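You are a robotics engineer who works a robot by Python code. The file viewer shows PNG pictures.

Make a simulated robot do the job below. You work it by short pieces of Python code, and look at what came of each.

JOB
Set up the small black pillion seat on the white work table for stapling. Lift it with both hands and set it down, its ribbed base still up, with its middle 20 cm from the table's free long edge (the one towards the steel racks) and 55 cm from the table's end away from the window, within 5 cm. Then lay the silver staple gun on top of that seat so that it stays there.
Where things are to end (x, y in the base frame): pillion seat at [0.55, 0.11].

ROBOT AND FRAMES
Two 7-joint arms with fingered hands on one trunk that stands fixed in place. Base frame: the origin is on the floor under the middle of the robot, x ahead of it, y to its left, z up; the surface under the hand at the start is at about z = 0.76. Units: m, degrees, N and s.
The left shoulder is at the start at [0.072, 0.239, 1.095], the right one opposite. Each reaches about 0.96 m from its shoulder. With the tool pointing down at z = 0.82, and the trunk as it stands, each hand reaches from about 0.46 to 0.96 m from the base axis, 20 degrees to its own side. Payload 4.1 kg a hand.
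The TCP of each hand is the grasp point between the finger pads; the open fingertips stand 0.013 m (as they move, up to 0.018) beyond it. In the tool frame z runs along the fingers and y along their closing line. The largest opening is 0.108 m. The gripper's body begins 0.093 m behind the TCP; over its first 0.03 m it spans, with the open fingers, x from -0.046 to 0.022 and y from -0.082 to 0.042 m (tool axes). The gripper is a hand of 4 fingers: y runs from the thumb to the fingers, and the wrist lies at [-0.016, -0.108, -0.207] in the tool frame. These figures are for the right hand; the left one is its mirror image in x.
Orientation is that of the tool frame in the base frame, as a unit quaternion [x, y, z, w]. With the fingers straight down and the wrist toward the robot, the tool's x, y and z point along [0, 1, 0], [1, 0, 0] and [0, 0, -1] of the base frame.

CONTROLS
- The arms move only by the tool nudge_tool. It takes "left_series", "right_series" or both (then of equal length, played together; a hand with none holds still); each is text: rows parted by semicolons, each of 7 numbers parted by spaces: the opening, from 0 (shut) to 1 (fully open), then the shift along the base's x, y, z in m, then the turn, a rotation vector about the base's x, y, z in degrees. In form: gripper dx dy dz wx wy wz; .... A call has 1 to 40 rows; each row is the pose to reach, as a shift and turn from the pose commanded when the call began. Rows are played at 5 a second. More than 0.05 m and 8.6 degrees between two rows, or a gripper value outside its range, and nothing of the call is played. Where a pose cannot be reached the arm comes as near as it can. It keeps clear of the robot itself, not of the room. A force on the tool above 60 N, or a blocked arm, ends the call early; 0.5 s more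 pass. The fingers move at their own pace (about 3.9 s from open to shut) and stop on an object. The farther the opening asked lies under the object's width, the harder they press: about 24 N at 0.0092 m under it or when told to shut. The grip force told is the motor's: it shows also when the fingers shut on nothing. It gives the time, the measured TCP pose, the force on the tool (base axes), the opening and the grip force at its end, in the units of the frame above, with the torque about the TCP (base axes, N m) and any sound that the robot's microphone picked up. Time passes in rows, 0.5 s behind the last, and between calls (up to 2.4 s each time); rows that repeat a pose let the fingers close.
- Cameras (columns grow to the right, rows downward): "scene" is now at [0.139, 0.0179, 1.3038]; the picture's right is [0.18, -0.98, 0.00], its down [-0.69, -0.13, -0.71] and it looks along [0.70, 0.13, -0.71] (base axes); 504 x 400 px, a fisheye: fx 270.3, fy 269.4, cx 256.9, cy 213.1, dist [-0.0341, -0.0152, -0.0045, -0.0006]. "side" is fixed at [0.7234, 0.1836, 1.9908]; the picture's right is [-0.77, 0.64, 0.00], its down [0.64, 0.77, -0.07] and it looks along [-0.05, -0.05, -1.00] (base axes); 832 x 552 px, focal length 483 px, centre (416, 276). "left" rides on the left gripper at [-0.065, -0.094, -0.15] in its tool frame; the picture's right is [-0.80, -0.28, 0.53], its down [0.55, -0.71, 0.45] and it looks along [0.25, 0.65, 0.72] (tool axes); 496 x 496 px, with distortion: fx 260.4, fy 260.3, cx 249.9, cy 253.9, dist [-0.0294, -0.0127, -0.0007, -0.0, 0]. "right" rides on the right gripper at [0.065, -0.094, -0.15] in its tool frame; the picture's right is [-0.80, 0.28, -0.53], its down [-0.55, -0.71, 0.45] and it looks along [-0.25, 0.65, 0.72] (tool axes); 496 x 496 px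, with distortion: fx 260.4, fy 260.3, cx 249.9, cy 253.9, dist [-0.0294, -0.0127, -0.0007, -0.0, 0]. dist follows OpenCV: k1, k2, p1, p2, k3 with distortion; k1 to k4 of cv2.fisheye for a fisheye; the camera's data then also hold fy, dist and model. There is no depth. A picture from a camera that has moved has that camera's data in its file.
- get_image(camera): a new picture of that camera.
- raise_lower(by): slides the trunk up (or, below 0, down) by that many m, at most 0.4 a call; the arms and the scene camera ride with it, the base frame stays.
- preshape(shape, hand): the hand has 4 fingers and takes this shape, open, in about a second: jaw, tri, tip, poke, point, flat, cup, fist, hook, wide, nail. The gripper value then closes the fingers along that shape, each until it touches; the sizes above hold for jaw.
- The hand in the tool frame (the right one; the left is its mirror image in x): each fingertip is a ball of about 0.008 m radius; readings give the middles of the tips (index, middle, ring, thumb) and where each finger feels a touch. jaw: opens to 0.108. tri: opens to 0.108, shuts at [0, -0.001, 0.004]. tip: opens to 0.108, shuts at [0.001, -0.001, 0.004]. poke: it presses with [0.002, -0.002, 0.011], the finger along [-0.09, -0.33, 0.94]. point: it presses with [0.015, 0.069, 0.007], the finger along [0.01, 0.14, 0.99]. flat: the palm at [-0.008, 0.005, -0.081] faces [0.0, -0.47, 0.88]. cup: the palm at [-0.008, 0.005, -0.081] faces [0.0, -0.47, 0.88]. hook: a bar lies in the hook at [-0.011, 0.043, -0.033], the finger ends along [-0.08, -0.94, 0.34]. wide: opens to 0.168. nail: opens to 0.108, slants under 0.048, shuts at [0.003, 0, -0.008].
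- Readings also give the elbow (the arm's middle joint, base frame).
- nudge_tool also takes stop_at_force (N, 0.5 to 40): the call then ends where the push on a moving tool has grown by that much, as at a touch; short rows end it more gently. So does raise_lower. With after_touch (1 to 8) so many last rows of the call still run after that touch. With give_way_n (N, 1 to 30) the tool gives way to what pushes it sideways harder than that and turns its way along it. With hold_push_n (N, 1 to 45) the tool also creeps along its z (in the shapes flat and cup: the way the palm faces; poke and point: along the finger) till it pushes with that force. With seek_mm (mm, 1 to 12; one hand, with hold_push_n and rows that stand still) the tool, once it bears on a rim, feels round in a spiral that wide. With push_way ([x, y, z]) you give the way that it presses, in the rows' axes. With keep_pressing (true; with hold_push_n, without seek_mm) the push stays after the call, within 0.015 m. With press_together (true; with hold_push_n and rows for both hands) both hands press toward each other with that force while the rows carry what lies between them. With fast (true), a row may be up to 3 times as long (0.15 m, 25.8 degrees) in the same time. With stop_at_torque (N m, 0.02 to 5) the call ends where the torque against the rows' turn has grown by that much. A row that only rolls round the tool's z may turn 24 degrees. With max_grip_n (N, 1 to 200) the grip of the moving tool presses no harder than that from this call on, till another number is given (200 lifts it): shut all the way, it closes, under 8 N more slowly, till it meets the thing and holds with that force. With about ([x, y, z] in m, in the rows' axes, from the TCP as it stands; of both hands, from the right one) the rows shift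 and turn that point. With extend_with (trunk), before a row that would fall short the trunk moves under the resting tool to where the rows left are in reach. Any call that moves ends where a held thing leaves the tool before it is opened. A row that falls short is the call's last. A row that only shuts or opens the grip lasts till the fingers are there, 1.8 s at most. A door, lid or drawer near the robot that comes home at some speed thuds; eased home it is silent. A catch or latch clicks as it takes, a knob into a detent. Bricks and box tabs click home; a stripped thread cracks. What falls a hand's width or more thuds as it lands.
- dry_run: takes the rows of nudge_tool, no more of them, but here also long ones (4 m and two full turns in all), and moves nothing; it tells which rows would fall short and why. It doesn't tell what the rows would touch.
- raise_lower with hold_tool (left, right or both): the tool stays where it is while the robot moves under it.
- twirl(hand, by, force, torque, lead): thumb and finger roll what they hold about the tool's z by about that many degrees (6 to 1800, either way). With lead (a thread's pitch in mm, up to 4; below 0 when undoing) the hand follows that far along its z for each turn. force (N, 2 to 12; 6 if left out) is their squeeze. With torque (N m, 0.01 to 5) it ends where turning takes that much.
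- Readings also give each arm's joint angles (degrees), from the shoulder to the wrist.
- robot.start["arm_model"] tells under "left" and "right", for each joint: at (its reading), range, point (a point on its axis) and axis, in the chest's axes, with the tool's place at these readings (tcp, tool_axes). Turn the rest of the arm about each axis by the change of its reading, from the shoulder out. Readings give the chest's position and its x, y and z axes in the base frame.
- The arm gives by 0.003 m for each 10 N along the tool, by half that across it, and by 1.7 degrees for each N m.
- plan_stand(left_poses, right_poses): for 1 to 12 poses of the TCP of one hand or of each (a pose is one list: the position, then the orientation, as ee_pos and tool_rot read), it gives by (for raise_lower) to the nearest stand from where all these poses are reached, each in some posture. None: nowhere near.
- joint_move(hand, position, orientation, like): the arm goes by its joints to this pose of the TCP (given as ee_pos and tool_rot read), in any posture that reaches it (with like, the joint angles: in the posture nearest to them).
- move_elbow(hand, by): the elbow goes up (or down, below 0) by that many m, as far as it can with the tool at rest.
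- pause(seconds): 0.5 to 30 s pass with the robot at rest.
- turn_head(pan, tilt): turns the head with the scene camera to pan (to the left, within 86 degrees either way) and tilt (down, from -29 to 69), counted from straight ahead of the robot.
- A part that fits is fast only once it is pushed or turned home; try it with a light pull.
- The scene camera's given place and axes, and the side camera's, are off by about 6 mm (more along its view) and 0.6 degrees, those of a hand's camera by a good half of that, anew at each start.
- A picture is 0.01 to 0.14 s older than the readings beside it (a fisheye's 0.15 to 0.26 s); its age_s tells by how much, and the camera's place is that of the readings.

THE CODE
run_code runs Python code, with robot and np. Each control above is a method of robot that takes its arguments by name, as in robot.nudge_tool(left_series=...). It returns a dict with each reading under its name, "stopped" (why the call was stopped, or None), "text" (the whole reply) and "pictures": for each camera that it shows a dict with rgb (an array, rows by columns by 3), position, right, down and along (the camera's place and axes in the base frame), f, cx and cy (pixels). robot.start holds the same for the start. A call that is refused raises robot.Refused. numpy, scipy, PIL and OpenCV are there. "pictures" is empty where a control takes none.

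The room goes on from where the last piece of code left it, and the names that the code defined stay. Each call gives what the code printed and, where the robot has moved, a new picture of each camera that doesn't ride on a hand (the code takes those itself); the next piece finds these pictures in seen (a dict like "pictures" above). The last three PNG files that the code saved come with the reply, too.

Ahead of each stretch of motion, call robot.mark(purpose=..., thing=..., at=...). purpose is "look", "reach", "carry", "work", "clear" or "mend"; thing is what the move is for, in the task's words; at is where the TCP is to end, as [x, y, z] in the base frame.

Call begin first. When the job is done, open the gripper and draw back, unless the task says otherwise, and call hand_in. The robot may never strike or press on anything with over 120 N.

Request:
begin()

```text
The code runs in /workdir/runs/start0.
clock: 0.0
left_ee_pos: [0.4287, 0.3925, 1.0603]
left_tool_rot: [0.707, 0.707, -0.001, 0.0]
left_force: [-0.5, 0.1, -0.3]
left_torque: [-0.01, 0.02, 0.01]
left_grip_width: 0.1076
left_gripper_force: 0.0
left_shape: jaw
left_fingertips: [[-0.009, 0.061, 0.004], [0.0099, 0.0616, 0.0042], [0.0278, 0.0618, -0.0008], [0.0076, -0.0609, 0.0018]]
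left_joint angles: [5.5, 91.6, 30.0, 122.1, -90.6, 88.2, -145.8]
left_elbow: [0.1083, 0.623, 1.1243]
right_ee_pos: [0.6666, -0.0286, 1.0321]
right_tool_rot: [0.707, 0.707, -0.002, -0.001]
right_force: [-0.2, 0.0, 0.2]
right_torque: [-0.01, 0.0, 0.01]
right_grip_width: 0.1079
right_gripper_force: 0.2
right_shape: jaw
right_fingertips: [[0.009, 0.0608, 0.0042], [-0.0103, 0.0627, 0.0036], [-0.0276, 0.0625, 0.0003], [-0.007, -0.0614, 0.0026]]
right_joint angles: [91.5, 42.2, -59.0, 88.6, -115.4, 89.7, -117.5]
right_elbow: [0.4515, -0.357, 1.1811]
trunk travel left (down, up): [-0.601, 0.339]
chest position: [0.0033, 0.0019, 1.0938]
chest axes: [[1.0, 0.0, -0.0036], [0.0, 1.0, -0.0015], [0.0036, 0.0015, 1.0]]
head pan, tilt: [10.7, 44.6]
at 0 s; pictures: scene, side
```

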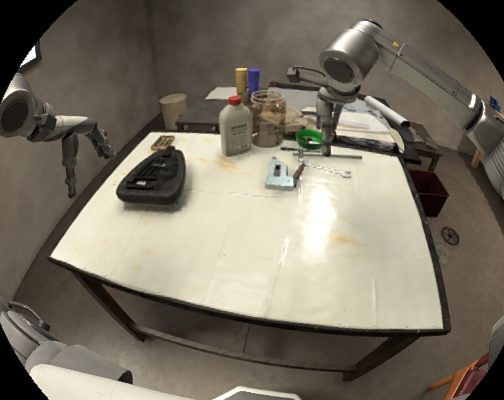

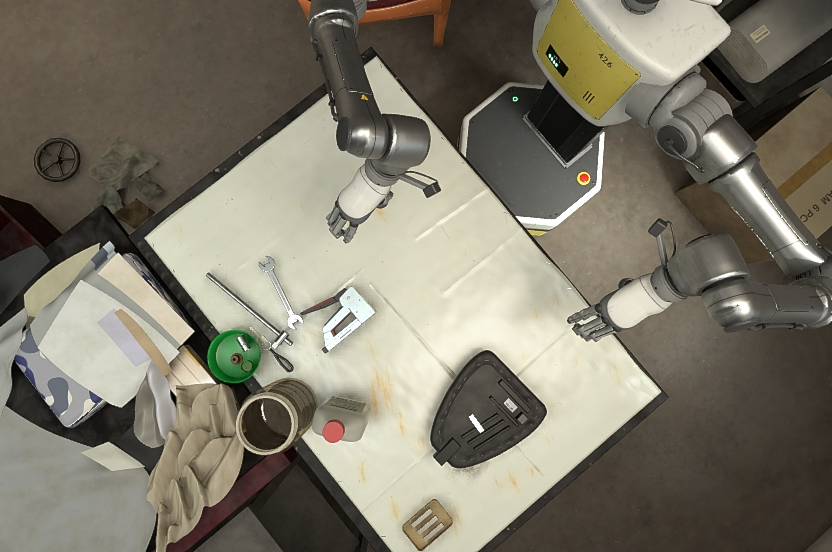

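```python
import cv2, json
from PIL import Image
print(robot.start.keys())
for k,v in robot.start.items():
    if k not in('pictures','text'): print(k, v)
P=robot.start['pictures']
for c,p in P.items():
    print(c,{k:v for k,v in p.items() if k!='rgb'})
def crop(p,box,s,name):
    im=Image.fromarray(np.asarray(p['rgb']).astype(np.uint8)).crop(box)
    im=im.resize((im.width*s,im.height*s),Image.BICUBIC); im.save(name)
crop(P['side'],(410,330,570,490),6,'a.png')
crop(P['side'],(270,260,400,380),7,'b.png')
crop(P['scene'],(100,120,320,220),5,'c.png')
```

```text
dict_keys(['stopped', 'text', 'clock', 'left_ee_pos', 'left_tool_rot', 'left_force', 'left_torque', 'left_grip_width', 'left_gripper_force', 'left_shape', 'left_fingertips', 'left_joint angles', 'left_elbow', 'right_ee_pos', 'right_tool_rot', 'right_force', 'right_torque', 'right_grip_width', 'right_gripper_force', 'right_shape', 'right_fingertips', 'right_joint angles', 'right_elbow', 'trunk travel left (down, up)', 'chest position', 'chest axes', 'head pan, tilt', 'pictures', 'arm_model'])
stopped None
clock 0.0
left_ee_pos [0.4287, 0.3925, 1.0603]
left_tool_rot [0.707, 0.707, -0.001, 0.0]
left_force [-0.5, 0.1, -0.3]
left_torque [-0.01, 0.02, 0.01]
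left_grip_width 0.1076
left_gripper_force 0.0
left_shape jaw
left_fingertips [[-0.009, 0.061, 0.004], [0.0099, 0.0616, 0.0042], [0.0278, 0.0618, -0.0008], [0.0076, -0.0609, 0.0018]]
left_joint angles [5.5, 91.6, 30.0, 122.1, -90.6, 88.2, -145.8]
left_elbow [0.1083, 0.623, 1.1243]
right_ee_pos [0.6666, -0.0286, 1.0321]
right_tool_rot [0.707, 0.707, -0.002, -0.001]
right_force [-0.2, 0.0, 0.2]
right_torque [-0.01, 0.0, 0.01]
right_grip_width 0.1079
right_gripper_force 0.2
right_shape jaw
right_fingertips [[0.009, 0.0608, 0.0042], [-0.0103, 0.0627, 0.0036], [-0.0276, 0.0625, 0.0003], [-0.007, -0.0614, 0.0026]]
right_joint angles [91.5, 42.2, -59.0, 88.6, -115.4, 89.7, -117.5]
right_elbow [0.4515, -0.357, 1.1811]
trunk travel left (down, up) [-0.601, 0.339]
chest position [0.0033, 0.0019, 1.0938]
chest axes [[1.0, 0.0, -0.0036], [0.0, 1.0, -0.0015], [0.0036, 0.0015, 1.0]]
head pan, tilt [10.7, 44.6]
arm_model {'left': {'at': [5.47, 91.65, 30.04, 122.05, -90.61, 88.17, -145.77], 'range': [[-66.0, 170.0], [-23.0, 147.0], [-147.0, 147.0], [2.0, 144.0], [-164.0, 164.0], [-115.0, 115.0], [-172.0, 172.0]], 'point': [[0.0661, 0.164, 0.0008], [0.0682, 0.2375, 0.001], [0.0711, 0.3523, 0.0046], [0.1036, 0.6189, 0.0314], [0.1893, 0.5854, 0.0921], [0.312, 0.4051, 0.1763], [0.3453, 0.4052, 0.1326]], 'axis': [[0.0011, -0.9549, -0.297], [0.9951, -0.0283, 0.0945], [-0.0254, -0.9992, -0.0316], [0.5806, 0.0109, -0.8141], [-0.6762, 0.5633, -0.4747], [0.4472, 0.826, 0.3431], [-0.6067, -0.0017, 0.7949]], 'slides': [False, False, False, False, False, False, False], 'tcp': [0.4214, 0.3894, -0.03], 'tool_axes': [[0.0002, 1.0, 0.0023], [1.0, -0.0002, 0.0061], [0.0061, 0.0023, -1.0]]}, 'right': {'at': [91.48, 42.24, -58.98, 88.63, -115.42, 89.71, -117.49], 'range': [[-66.0, 170.0], [-23.0, 147.0], [-147.0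, 147.0], [2.0, 144.0], [-164.0, 164.0], [-115.0, 115.0], [-172.0, 172.0]], 'point': [[0.0661, -0.1673, 0.0003], [0.0878, -0.2344, 0.0216], [0.1917, -0.2801, 0.0388], [0.4453, -0.3584, 0.0877], [0.5127, -0.278, 0.1216], [0.5498, -0.0488, 0.1489], [0.5832, -0.0487, 0.1052]], 'axis': [[-0.001, -0.9558, 0.2941], [0.0292, -0.294, -0.9554], [0.9051, -0.3978, 0.1501], [-0.2436, -0.1959, 0.9499], [0.37, 0.8865, 0.2778], [-0.7052, 0.4627, -0.5373], [0.6067, 0.0016, -0.7949]], 'slides': [False, False, False, False, False, False, False], 'tcp': [0.6593, -0.0322, -0.0574], 'tool_axes': [[0.0001, 1.0, 0.002], [1.0, -0.0001, 0.0061], [0.0061, 0.002, -1.0]]}}
scene {'position': array([0.139 , 0.0179, 1.3038]), 'right': array([ 1.848e-01, -9.828e-01,  9.000e-04]), 'down': array([-0.6929, -0.1309, -0.709 ]), 'along': array([ 0.6969,  0.1305, -0.7052]), 'f': 270.3, 'cx': 256.9, 'cy': 213.1, 'fy': 269.4, 'dist': array([-0.0341, -0.0152, -0.0045, -0.0006]), 'model': 'fisheye', 'age_s': 0.192}
right {'position': array([0.5721, 0.0379, 1.1812]), 'right': array([ 0.2843, -0.797 ,  0.533 ]), 'down': array([-0.7074, -0.5496, -0.4444]), 'along': array([ 0.6471, -0.2507, -0.72  ]), 'f': 260.4, 'cx': 249.9, 'cy': 253.9, 'fy': 260.3, 'dist': array([-0.0294, -0.0127, -0.0007, -0.    ,  0.    ]), 'model': 'radial', 'age_s': 0.085}
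left {'position': array([0.3352, 0.3251, 1.2098]), 'right': array([-0.2817, -0.7987, -0.5317]), 'down': array([-0.7057,  0.548 , -0.4491]), 'along': array([ 0.6501,  0.2488, -0.718 ]), 'f': 260.4, 'cx': 249.9, 'cy': 253.9, 'fy': 260.3, 'dist': array([-0.0294, -0.0127, -0.0007, -0.    ,  0.    ]), 'model': 'radial', 'age_s': 0.094}
side {'position': array([0.7234, 0.1836, 1.9908]), 'right': array([-0.7688,  0.6394,  0.    ]), 'down': array([ 0.6378,  0.7669, -0.0714]), 'along': array([-0.0456, -0.0549, -0.9974]), 'f': 482.6, 'cx': 416.0, 'cy': 276.0, 'age_s': 0.095}
at 0 s; pictures: a.png, b.png, c.png
```

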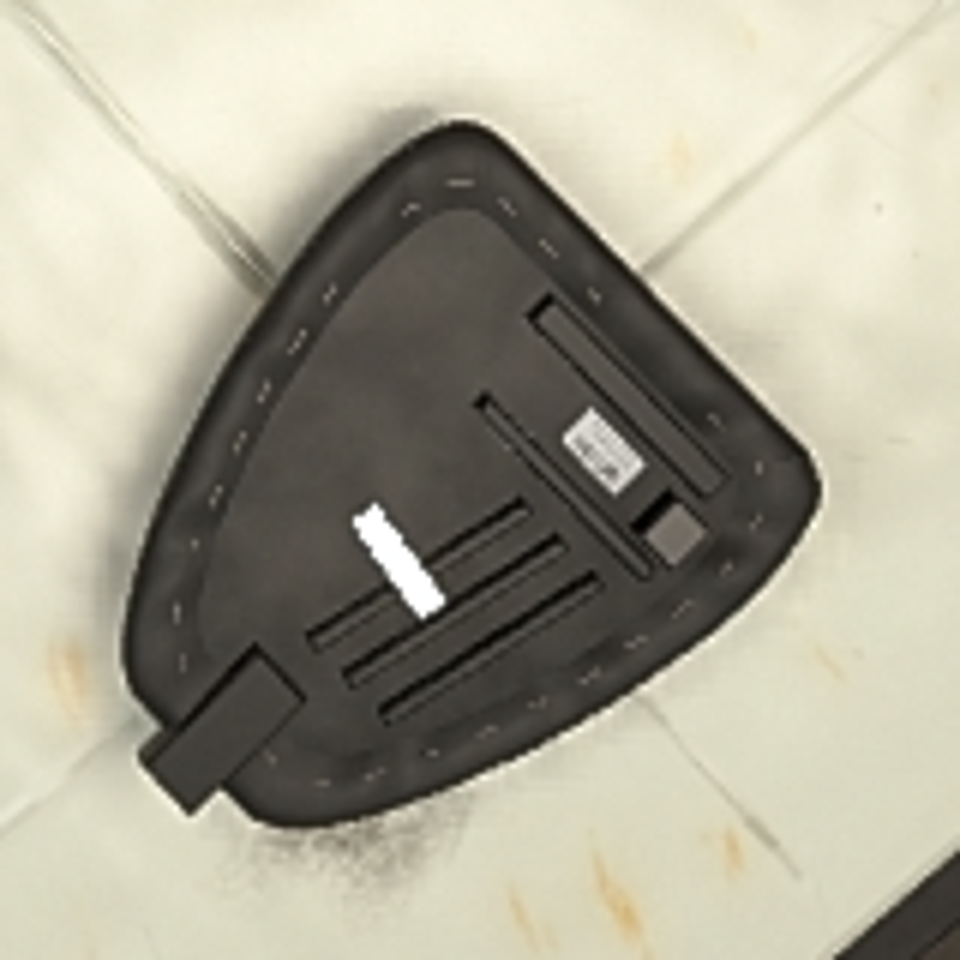

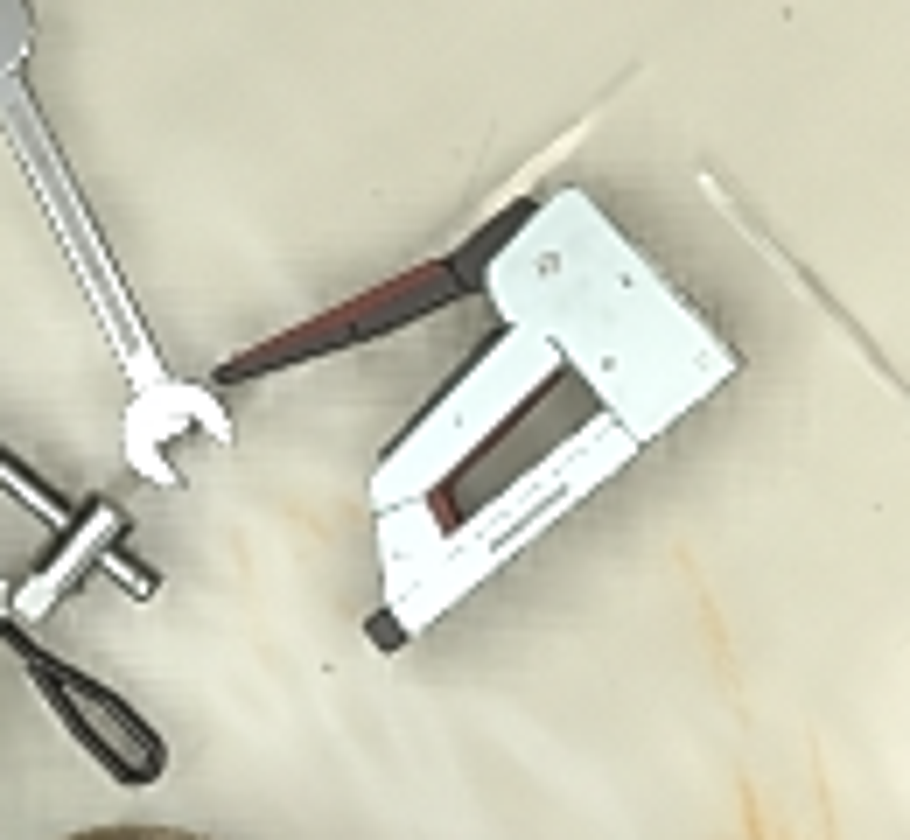

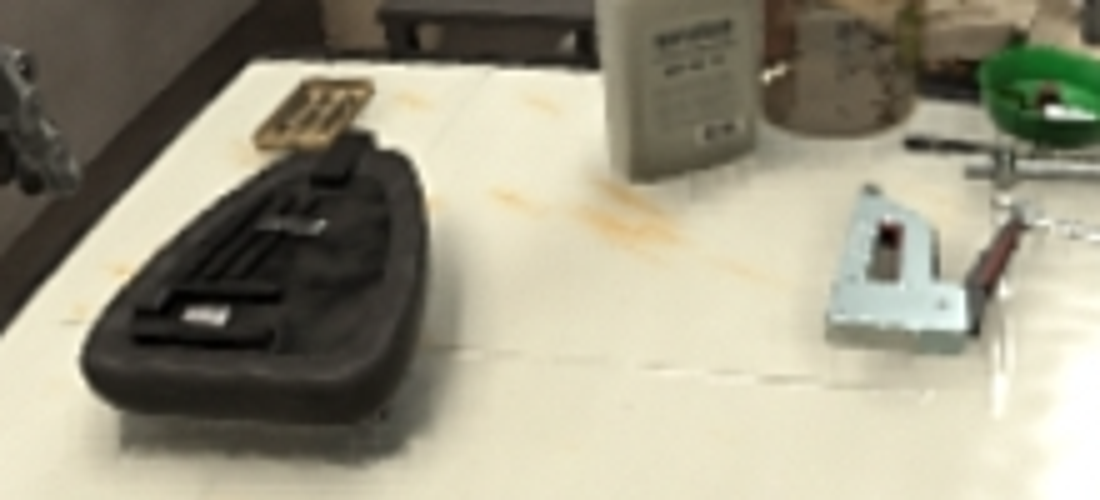

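```python
from scipy.spatial.transform import Rotation as Rot
def ray(p,u,v):
    f=p['f']; fy=p.get('fy',f)
    K=np.array([[f,0,p['cx']],[0,fy,p['cy']],[0,0,1.]])
    pt=np.array([[[u,v]]],float)
    m=p.get('model')
    if m=='fisheye': x,y=cv2.fisheye.undistortPoints(pt,K,np.array(p['dist'],float))[0,0]
    elif m=='radial': x,y=cv2.undistortPoints(pt,K,np.array(p['dist'],float))[0,0]
    else: x,y=(u-p['cx'])/f,(v-p['cy'])/fy
    d=x*np.array(p['right'])+y*np.array(p['down'])+np.array(p['along'])
    return np.array(p['position']),d/np.linalg.norm(d)
def onz(p,u,v,z):
    o,d=ray(p,u,v); return o+d*(z-o[2])/d[2]
def proj(p,X):
    X=np.atleast_2d(np.array(X,float))-np.array(p['position'])
    x=X@np.array(p['right']);y=X@np.array(p['down']);z=X@np.array(p['along'])
    f=p['f']; fy=p.get('fy',f); m=p.get('model')
    a=x/z;b=y/z
    if m=='fisheye':
        k=p['dist']; r=np.hypot(a,b); t=np.arctan(r); td=t*(1+k[0]*t**2+k[1]*t**4+k[2]*t**6+k[3]*t**8); s=td/np.maximum(r,1e-9); a=a*s;b=b*s
    elif m=='radial':
        k=p['dist']; r2=a*a+b*b; s=1+k[0]*r2+k[1]*r2*r2+k[4]*r2**3
        a,b=a*s+2*k[2]*a*b+k[3]*(r2+2*a*a), b*s+k[2]*(r2+2*b*b)+2*k[3]*a*b
        a=np.where(r2>3,1e3,a)
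    return np.stack([f*a+p['cx'],fy*b+p['cy']],1)
def tri(*obs):
    A=np.zeros((3,3));b=np.zeros(3);R=[]
    for p,u,v in obs:
        o,d=ray(p,u,v);M=np.eye(3)-np.outer(d,d);A+=M;b+=M@o;R.append((o,M))
    X=np.linalg.solve(A,b)
    return X,[round(float(np.linalg.norm(M@(X-o))),4) for o,M in R]
def ortho(p,z,x0,x1,y0,y1,res=0.001,name=None,grid=0.05):
    xs=np.arange(x1,x0,-res);ys=np.arange(y1,y0,-res)
    XX,YY=np.meshgrid(xs,ys,indexing='ij')
    uv=proj(p,np.stack([XX.ravel(),YY.ravel(),np.full(XX.size,z)],1)).reshape(*XX.shape,2).astype(np.float32)
    im=cv2.remap(np.asarray(p['rgb']).astype(np.uint8),uv[...,0],uv[...,1],cv2.INTER_CUBIC)
    im=np.ascontiguousarray(im)
    if grid:
        ov=im.copy()
        for x in np.arange(np.ceil(x0/grid)*grid,x1,grid):
            r=int(round((x1-x)/res));cv2.line(ov,(0,r),(im.shape[1],r),(0,150,255),1);cv2.putText(im,'%.2f'%x,(2,r-2),0,0.4,(255,0,0),1);cv2.putText(ov,'%.2f'%x,(2,r-2),0,0.4,(255,0,0),1)
        for y in np.arange(np.ceil(y0/grid)*grid,y1,grid):
            c=int(round((y1-y)/res));cv2.line(ov,(c,0),(c,im.shape[0]),(0,150,255),1);cv2.putText(im,'%.2f'%y,(c+2,12),0,0.4,(255,0,0),1);cv2.putText(ov,'%.2f'%y,(c+2,12),0,0.4,(255,0,0),1)
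        im=cv2.addWeighted(im,0.65,ov,0.35,0)
    if name: Image.fromarray(im).save(name)
    return im
np.set_printoptions(precision=4,suppress=True)
ortho(P['side'],0.76,0.25,1.25,-0.55,0.8,0.00125,'a.png',0.1)
crop(P['left'],(0,0,496,496),2,'b.png')
crop(P['right'],(0,0,496,496),2,'c.png')
```

```text
at 0 s; pictures: a.png, b.png, c.png
```

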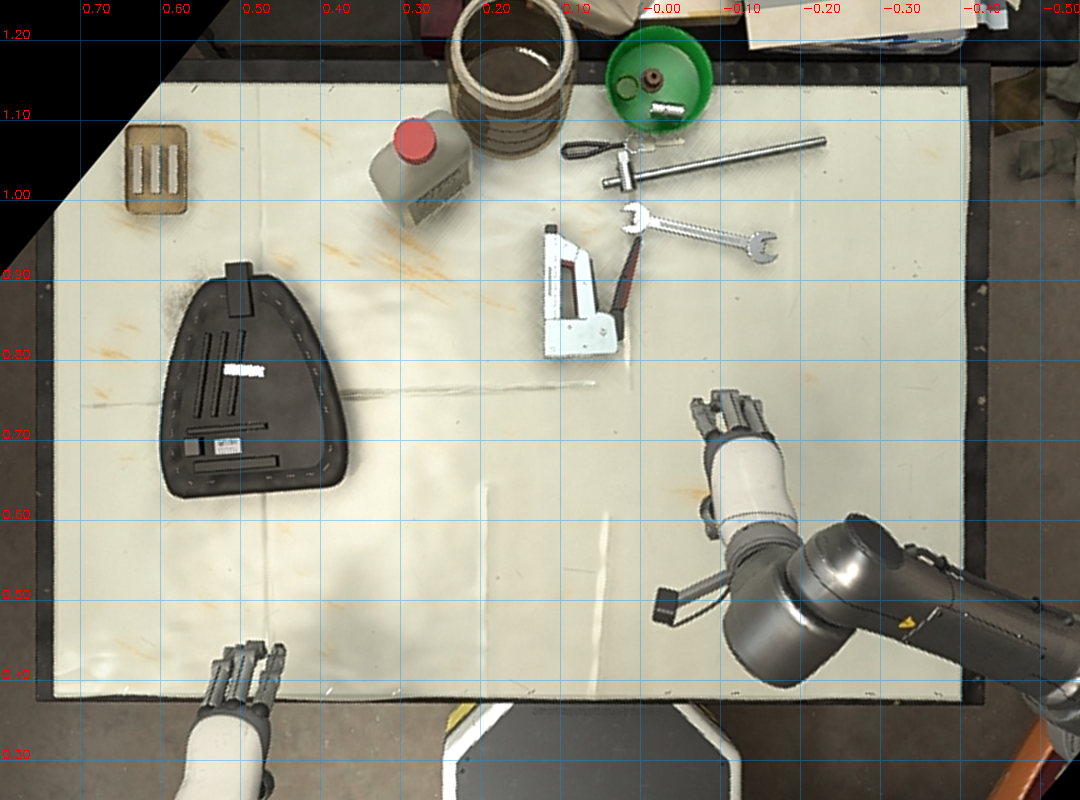

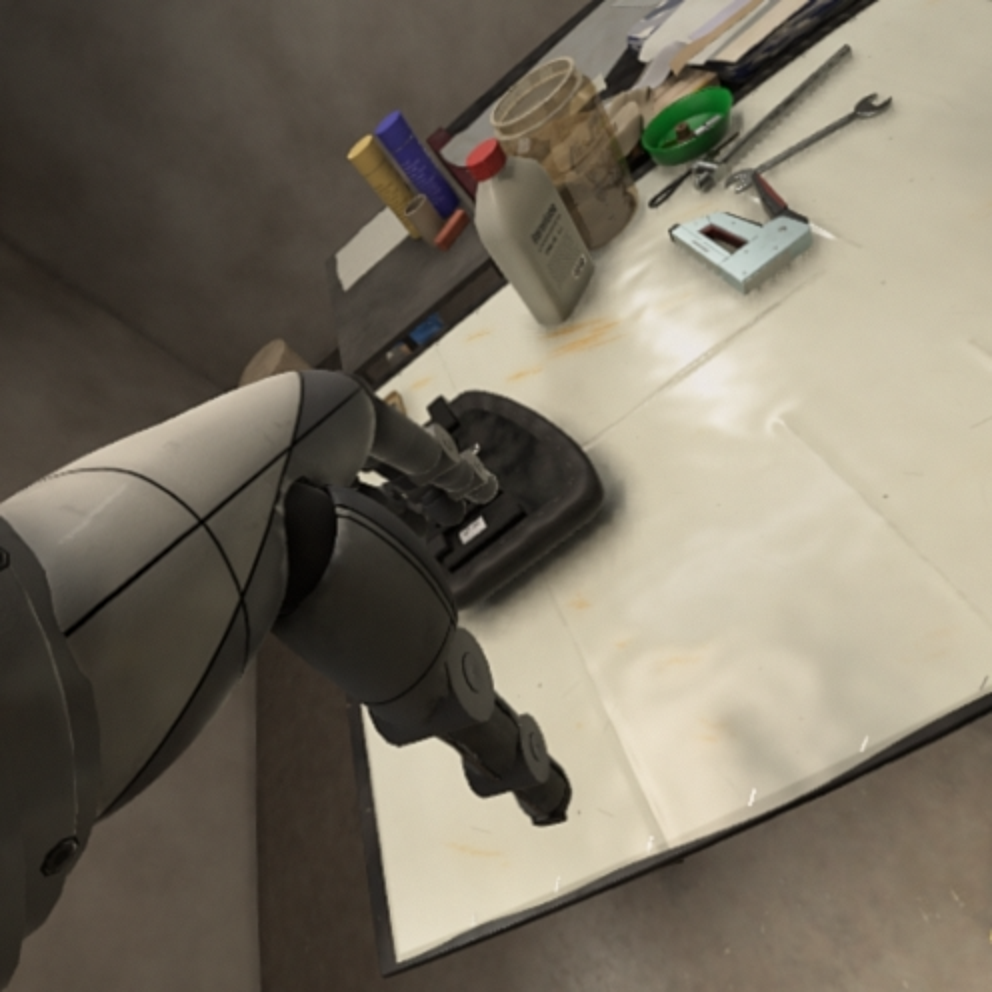

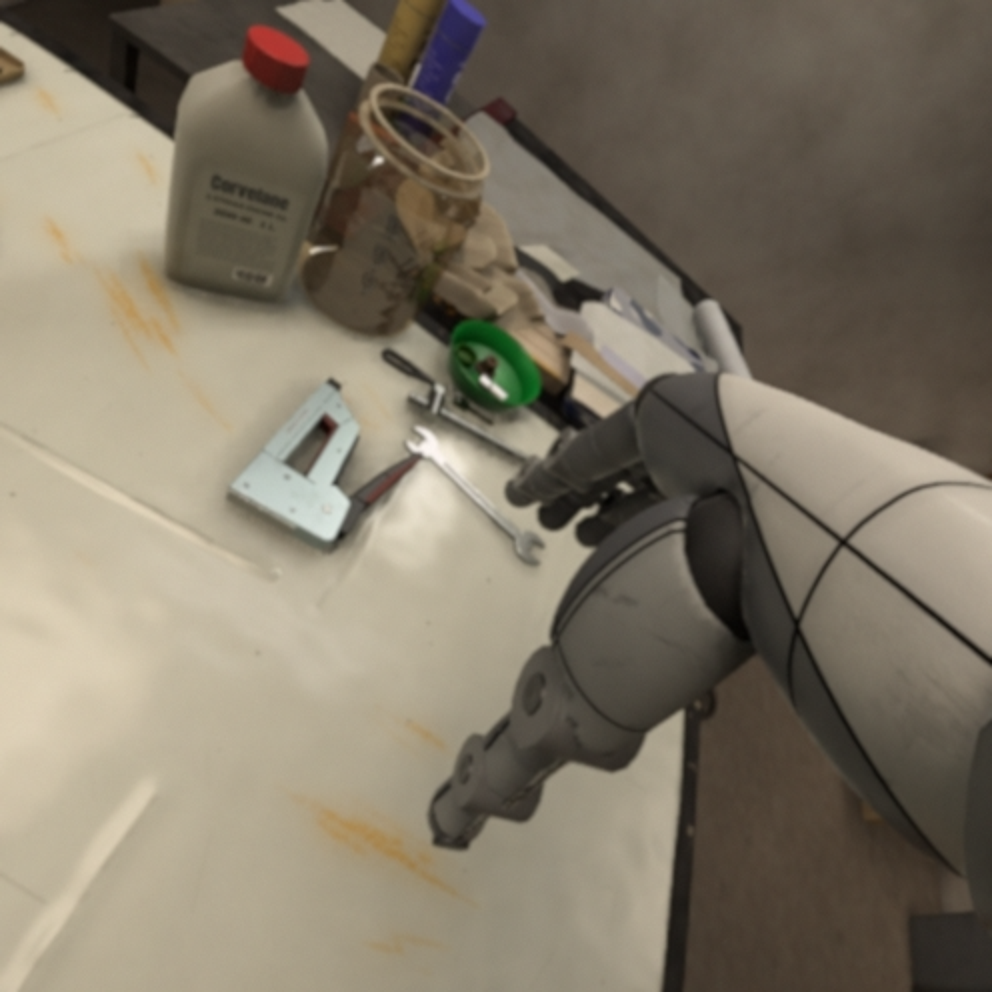

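```python
ortho(P['scene'],0.76,0.25,1.25,-0.55,0.8,0.00125,'a.png',0.1)
ortho(P['left'],0.76,0.25,1.25,-0.55,0.8,0.00125,'b.png',0.1)
ortho(P['right'],0.76,0.25,1.25,-0.55,0.8,0.00125,'c.png',0.1)
```

```text
at 0 s; pictures: a.png, b.png, c.png
```

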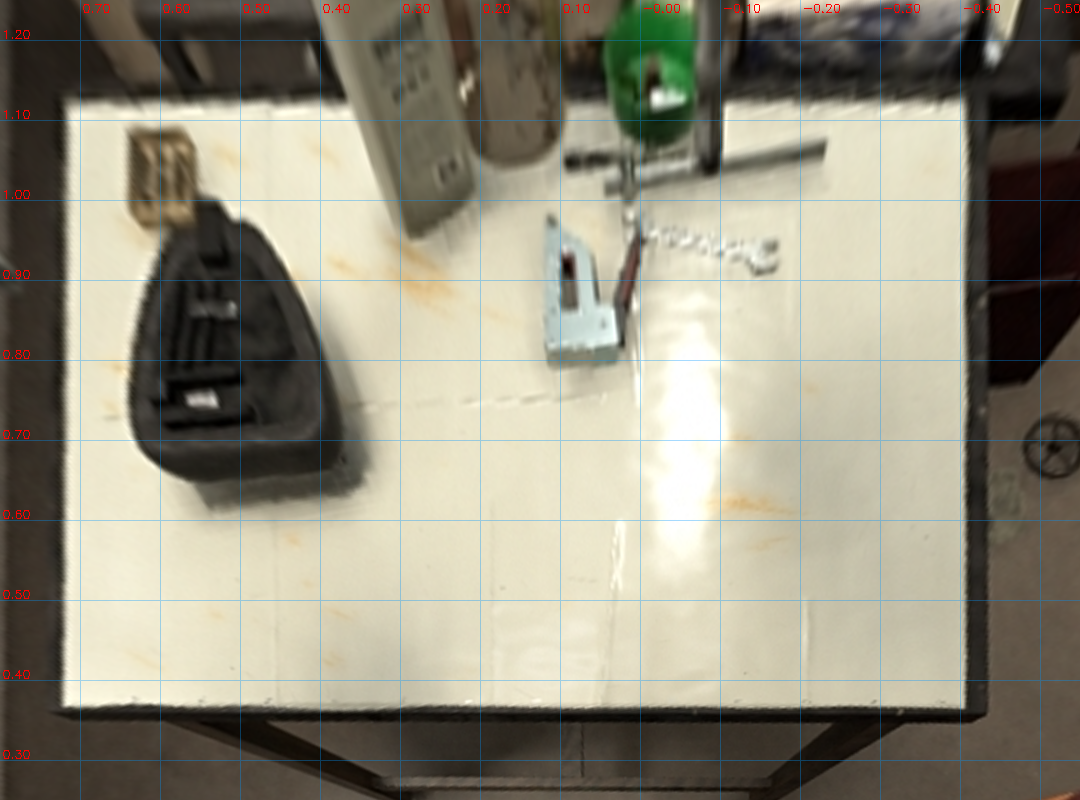

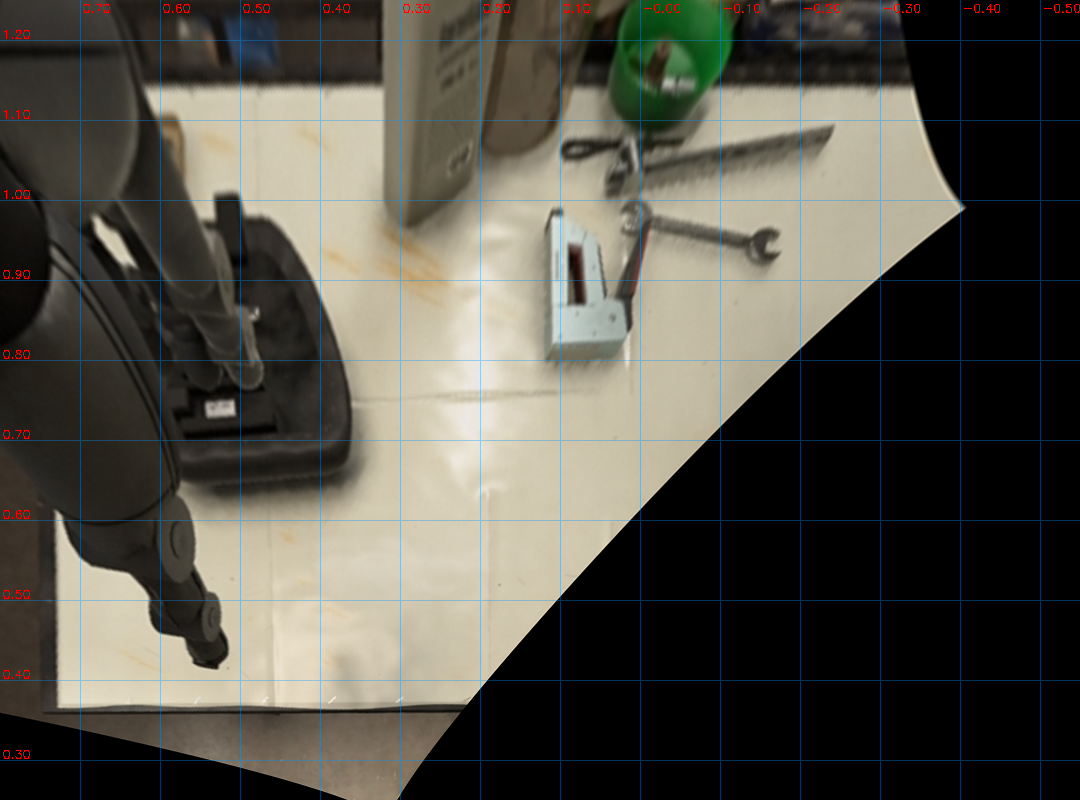

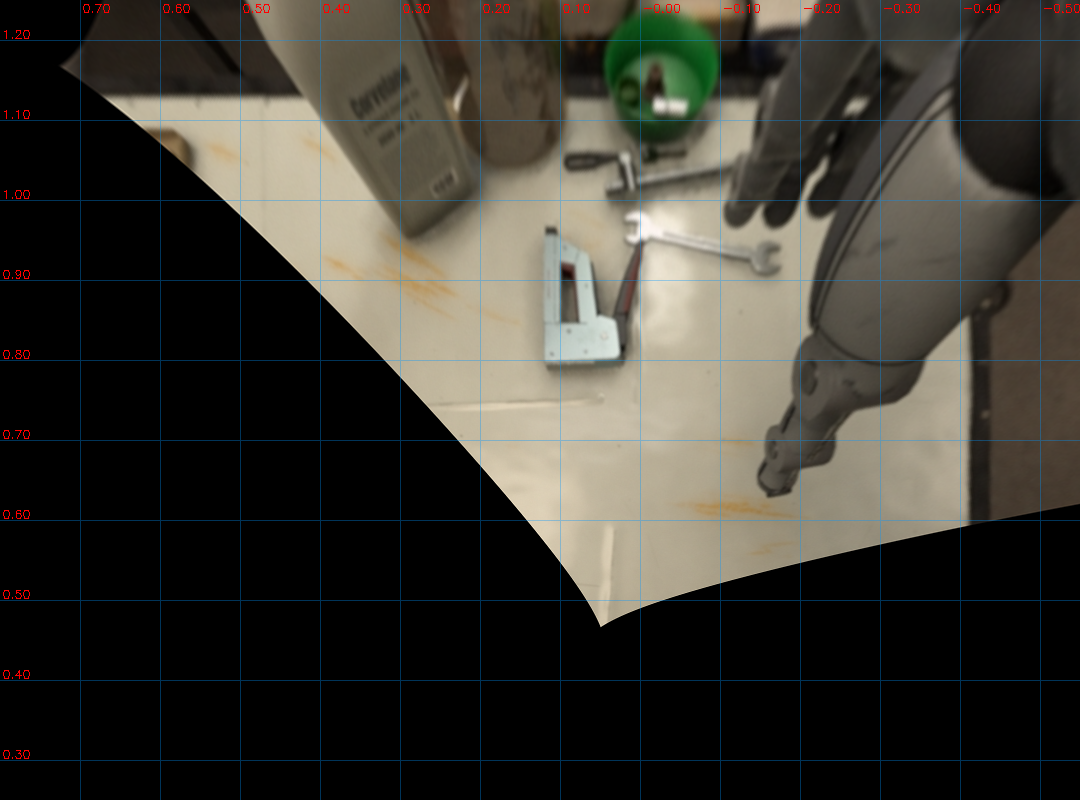

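```python
def getp(cam,n=1):
    acc=0
    for i in range(n):
        r=robot.get_image(camera=cam); p=r['pictures'][cam]; acc=acc+np.asarray(p['rgb']).astype(float)
    p=dict(p); p['rgb']=acc/n
    return p
r=robot.get_image(camera='scene'); print(r['text'])
Q={c:getp(c,4) for c in ['scene','left','right','side']}
r=robot.get_image(camera='scene'); print(r['text'])
def cropg(p,box,s,name,g=0.5):
    a=np.asarray(p['rgb']).astype(np.float32)[box[1]:box[3],box[0]:box[2]]
    a=cv2.resize(a,None,fx=s,fy=s,interpolation=cv2.INTER_CUBIC)
    a=(np.clip(a/255,0,1)**g*255).astype(np.uint8)
    if name: Image.fromarray(a).save(name)
    return a
cropg(Q['scene'],(105,135,205,225),10,'a.png')
cropg(Q['left'],(200,185,330,315),8,'b.png')
```

```text
taken
taken
at 0 s; pictures: a.png, b.png
```

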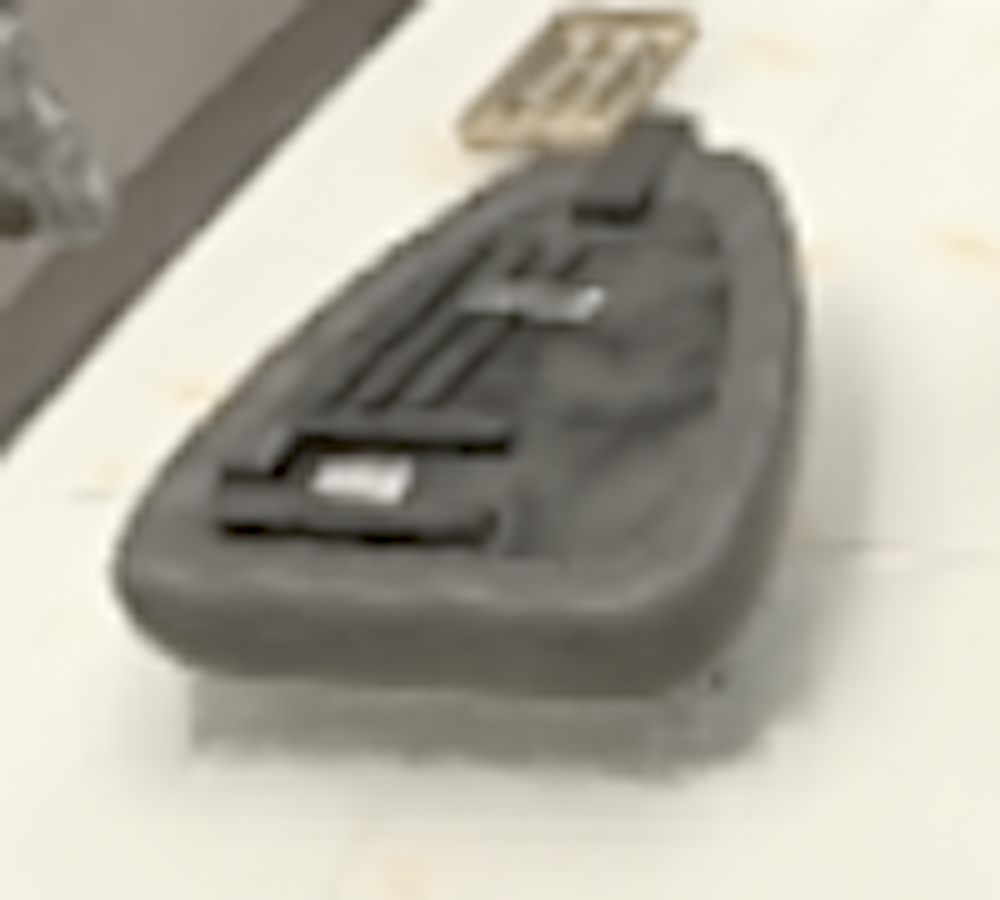

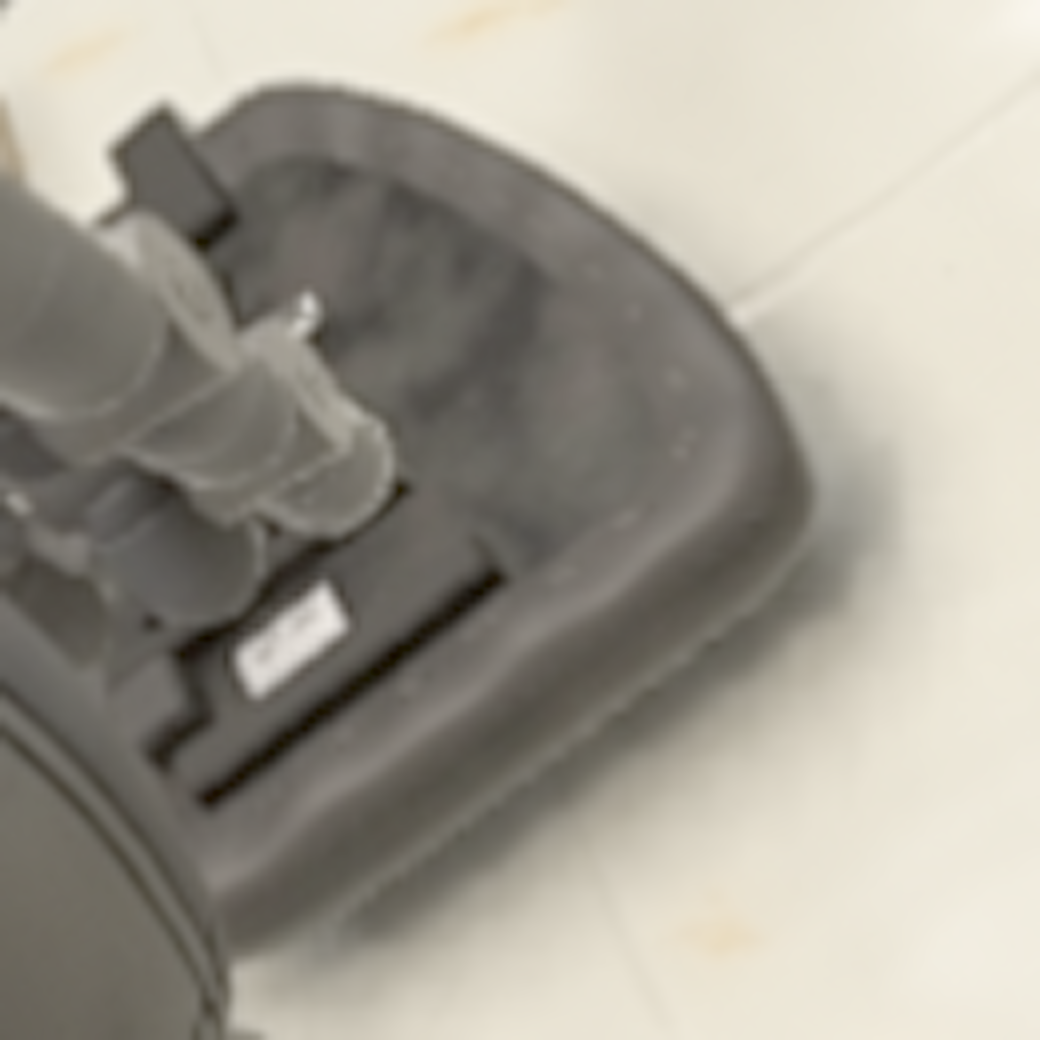

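```python
O={c:ortho(Q[c],0.76,0.25,1.25,-0.55,0.8,0.00125,None,0).astype(np.float32) for c in Q}
def chroma(im):
    a=(im[...,0]-im[...,2])/(im.sum(2)+30); a=cv2.GaussianBlur(a,(0,0),2.5)-cv2.GaussianBlur(a,(0,0),12); return a.astype(np.float32)
C={c:chroma(O[c]) for c in O}
feats=[(222,138,24),(316,138,24),(338,253,24),(420,268,32),(112,353,22),(128,327,18),(100,392,18)]
for (u,v,h) in feats:
    T=C['side'][v-h:v+h+1,u-h:u+h+1]; out=[]
    for c in ['scene','left','right']:
        S=C[c][v-h-20:v+h+21,u-h-20:u+h+21]; m=cv2.matchTemplate(S,T,cv2.TM_CCOEFF_NORMED); _,mx,_,l=cv2.minMaxLoc(m); out.append((c,round(mx,2),l[0]-20,l[1]-20))
    print((u,v),out)
for (u,v,h) in [(748,504,36),(762,545,20),(291,538,16),(148,658,20),(335,662,16)]:
    T=C['scene'][v-h:v+h+1,u-h:u+h+1]; out=[]
    for c in ['side','left','right']:
        S=C[c][v-h-20:v+h+21,u-h-20:u+h+21]; m=cv2.matchTemplate(S,T,cv2.TM_CCOEFF_NORMED); _,mx,_,l=cv2.minMaxLoc(m); out.append((c,round(mx,2),l[0]-20,l[1]-20))
    print((u,v),out)
cropg(Q['right'],(105,180,225,285),8,'a.png',1)
cropg(Q['left'],(325,75,425,155),10,'b.png',1)
cropg(Q['scene'],(255,145,325,200),14,'c.png',1)
```

```text
(222, 138) [('scene', 0.94, 11, 19), ('left', 0.97, -2, 5), ('right', 0.93, 5, 14)]
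(316, 138) [('scene', 0.91, 8, 19), ('left', 0.96, -1, 5), ('right', 0.96, 2, 14)]
(338, 253) [('scene', 0.94, 7, 15), ('left', 0.97, 0, 6), ('right', 0.95, 5, 14)]
(420, 268) [('scene', 0.94, 4, 14), ('left', 0.98, -1, 5), ('right', 0.99, 4, 14)]
(112, 353) [('scene', 0.64, -3, 11), ('left', 0.31, 18, 16), ('right', 0.0, -20, -20)]
(128, 327) [('scene', 0.41, -17, 5), ('left', 0.5, 17, 3), ('right', 0.0, -20, -20)]
(100, 392) [('scene', 0.88, 9, 13), ('left', 0.57, -20, 11), ('right', 0.0, -20, -20)]
(748, 504) [('side', 0.36, -20, -10), ('left', 0.03, -8, -19), ('right', 0.95, 0, 4)]
(762, 545) [('side', 0.59, 2, 8), ('left', 0.18, -20, -20), ('right', 0.79, 2, 5)]
(291, 538) [('side', 0.97, -7, -10), ('left', 0.99, -5, -2), ('right', 0.0, -20, -20)]
(148, 658) [('side', 0.97, -10, -10), ('left', 0.97, -4, 1), ('right', 0.0, -20, -20)]
(335, 662) [('side', 0.99, -6, -9), ('left', 0.98, -1, 0), ('right', 0.0, -20, -20)]
at 0 s; pictures: a.png, b.png, c.png
```

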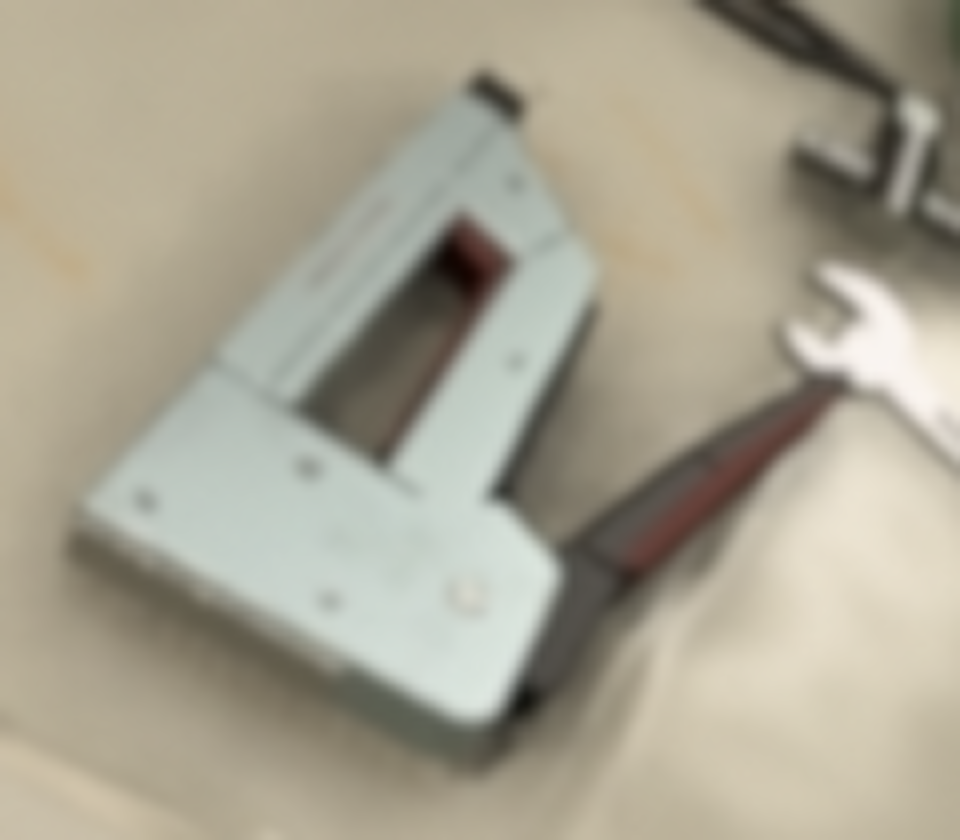

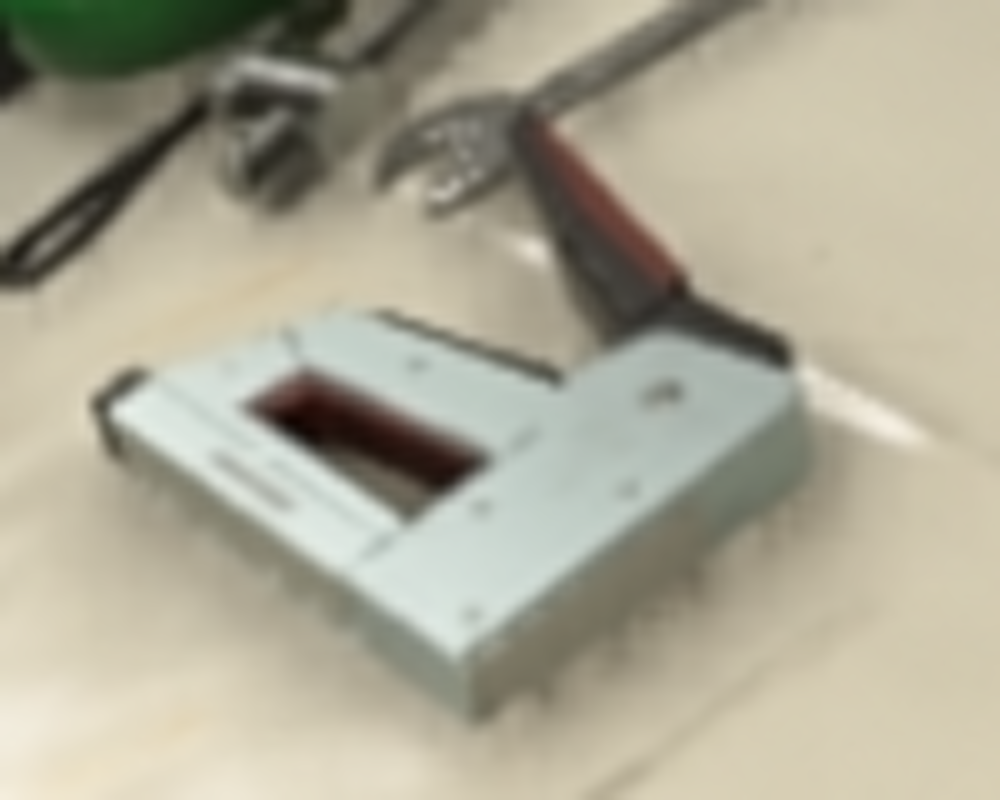

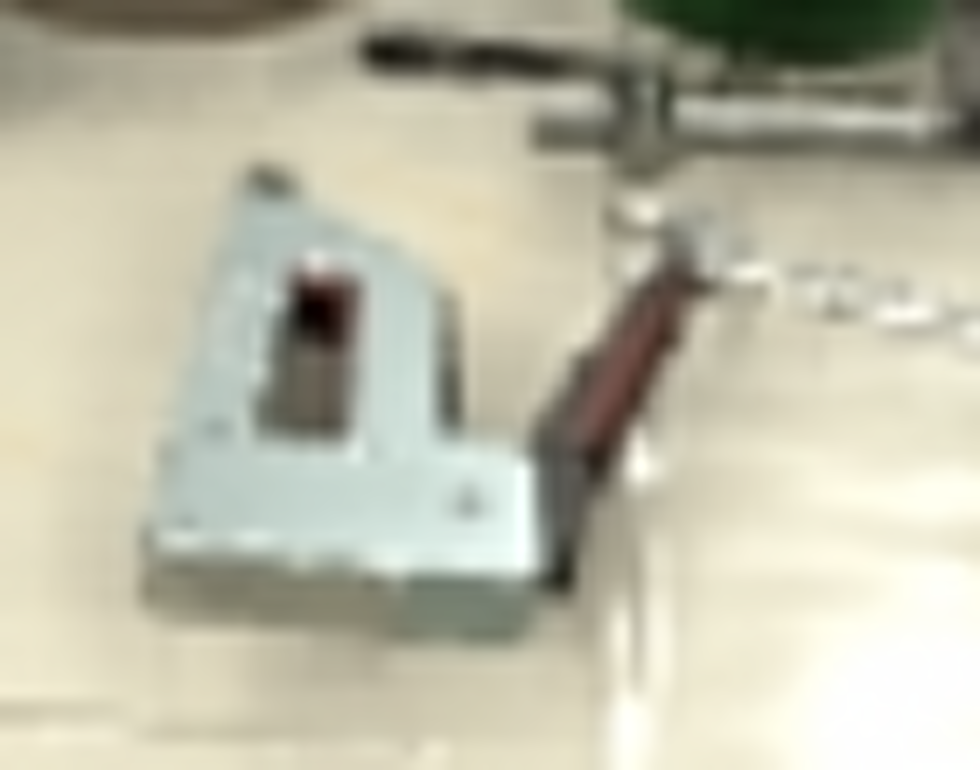

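```python
from scipy.optimize import least_squares
def o2px(c,u,v): return proj(Q[c],[1.25-v*0.00125,0.8-u*0.00125,0.76])[0]
pts=[] # (name, flat, {cam:(u,v)})
def flat(name,**kw): pts.append((name,True,{c:o2px(c,*uv) for c,uv in kw.items()}))
flat('s1',side=(222,138),scene=(233,157),left=(220,143),right=(227,152))
flat('s2',side=(316,138),scene=(324,157),left=(315,143),right=(318,152))
flat('s3',side=(338,253),scene=(345,268),left=(338,259),right=(343,267))
flat('s4',side=(420,268),scene=(424,282),left=(419,273),right=(424,282))
flat('s5',side=(100,392),scene=(109,405))
flat('s6',scene=(748,504),right=(748,508))
flat('s7',scene=(291,538),side=(284,528),left=(286,536))
flat('s8',scene=(148,658),side=(138,648),left=(144,659))
flat('s9',scene=(335,662),side=(329,653),left=(334,662))
flat('cNL',scene=(62,705),side=(54,695),left=(57,707))
flat('cNR',scene=(966,708),side=(961,700))
flat('cFR',scene=(968,97),side=(967,86))
def cp(x0,y0,s): return lambda u,v:np.array([x0+(u+.5)/s-.5,y0+(v+.5)/s-.5])
sS=cp(410,330,6); sG=cp(270,260,7); cS=cp(105,135,10); lS=cp(200,185,8); rG=cp(105,180,8); lG=cp(325,75,10); cG=cp(255,145,14)
def pt(name,**kw): pts.append((name,False,kw))
pt('g_riv1',side=sG(703,360),right=rG(146,499),left=lG(471,613))
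pt('g_riv2',side=sG(608,364),right=rG(308,466),left=lG(482,508))
pt('g_riv3',side=sG(627,280),right=rG(329,600),left=lG(627,488))
pt('g_piv',side=sG(548,264),right=rG(467,595),left=lG(661,393),scene=cG(466,501))
pt('g_riv4',side=sG(459,420),right=rG(515,360),left=lG(417,364))
pt('g_riv5',side=sG(397,553),right=rG(514,182),left=lG(231,368))
pt('g_corner',side=sG(742,366),right=rG(82,506),left=lG(466,660),scene=cG(150,548))
pt('g_tip',side=sG(215,378),right=rG(840,378),left=lG(525,108))
pt('s_label',side=sS(604,451),left=lS(291,640),scene=cS(362,480))
pt('s_tongR',side=sS(138,762),left=lS(166,102),scene=cS(695,115))
pt('s_tongL',side=sS(190,816),left=lS(110,152))
pt('s_tongNR',side=sS(257,648),left=lS(232,205),scene=cS(645,203))
pt('s_barR',side=sS(556,300),left=lS(498,565),scene=cS(488,523))
pt('s_barL',side=sS(728,476),left=lS(197,795),scene=cS(220,515))
pt('s_latchR',side=sS(365,510),left=lS(312,305),scene=cS(602,302))
pt('s_ribR',side=sS(484,404),left=lS(402,478),scene=cS(513,432))
cams=['scene','side','left','right']
def adj(p,d):
    q=dict(p); R=Rot.from_rotvec(d[3:]).as_matrix(); q['position']=p['position']+d[:3]
    for k in('right','down','along'): q[k]=R@p[k]
    return q
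X0=np.array([tri(*[(Q[c],*uv) for c,uv in o.items()])[0] for n,f,o in pts])
def res(v):
    D=v[:24].reshape(4,6); zt=v[24]; X=v[25:].reshape(-1,3); r=[]
    A={c:adj(Q[c],D[i]) for i,c in enumerate(cams)}
    for i,c in enumerate(cams):
        s=1 if i<2 else .55
        r+=list(D[i,:3]/(0.005*s))+list(D[i,3:]/(np.radians(.45)*s))
    r.append((zt-.76)/.005)
    for (n,f,o),x in zip(pts,X):
        for c,uv in o.items(): r+=list((proj(A[c],x)[0]-uv)/0.5)
        if f: r.append((x[2]-zt)/0.0007)
    return np.array(r)
sol=least_squares(res,np.r_[np.zeros(24),.76,X0.ravel()],loss='soft_l1',f_scale=2)
D=sol.x[:24].reshape(4,6); print(np.c_[D[:,:3],np.degrees(D[:,3:])],sol.x[24],np.sqrt(np.mean(sol.fun**2)))
A={c:adj(Q[c],D[i]) for i,c in enumerate(cams)}
for (n,f,o),x in zip(pts,sol.x[25:].reshape(-1,3)): print(n,x)
ims=[ortho(A[c],0.815,0.58,0.95,0.30,0.63,0.0007,None,0.05) for c in ['side','scene','left']]
Image.fromarray((((np.hstack(ims)/255.)**.6)*255).astype(np.uint8)).save('a.png')
ims=[ortho(A[c],0.783,0.75,1.03,-0.06,0.18,0.0005,None,0.02) for c in ['side','right','left']]
Image.fromarray(np.hstack(ims)).save('b.png')
```

```text
[[-0.0057 -0.0016  0.0007  0.135  -0.2677  0.1892]
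 [-0.0007 -0.0022 -0.003  -0.0952  0.5532  0.3121]
 [-0.0006 -0.      0.      0.0125  0.3174 -0.3673]
 [ 0.0025  0.0012  0.0007 -0.1001 -0.0561  0.1128]] 0.7600624831322438 0.5759847064947131
s1 [1.0617 0.518  0.7601]
s2 [1.0614 0.4024 0.7604]
s3 [0.9192 0.3733 0.7599]
s4 [0.901  0.2721 0.7599]
s5 [0.7443 0.6697 0.7601]
s6 [ 0.6185 -0.1347  0.7602]
s7 [0.5765 0.4402 0.7601]
s8 [0.425  0.6201 0.7599]
s9 [0.4197 0.3824 0.7601]
cNL [0.3655 0.7273 0.7602]
cNR [ 0.3645 -0.408   0.7599]
cFR [ 1.1312 -0.408   0.7602]
g_riv1 [0.8004 0.1083 0.7804]
g_riv2 [0.8276 0.088  0.7799]
g_riv3 [0.8032 0.0682 0.7805]
g_piv [0.8218 0.0465 0.7804]
g_riv4 [0.8813 0.0683 0.7805]
g_riv5 [0.9268 0.0925 0.7797]
g_corner [0.7916 0.1168 0.7792]
g_tip [0.9378 0.0014 0.7787]
s_label [0.6805 0.4939 0.822 ]
s_tongR [0.8977 0.4692 0.828 ]
s_tongL [0.8956 0.4957 0.8285]
s_tongNR [0.8348 0.463  0.828 ]
s_barR [0.6578 0.4337 0.8278]
s_barL [0.6494 0.5301 0.8287]
s_latchR [0.7682 0.4484 0.8338]
s_ribR [0.7053 0.4488 0.8235]
at 0 s; pictures: a.png, b.png
```

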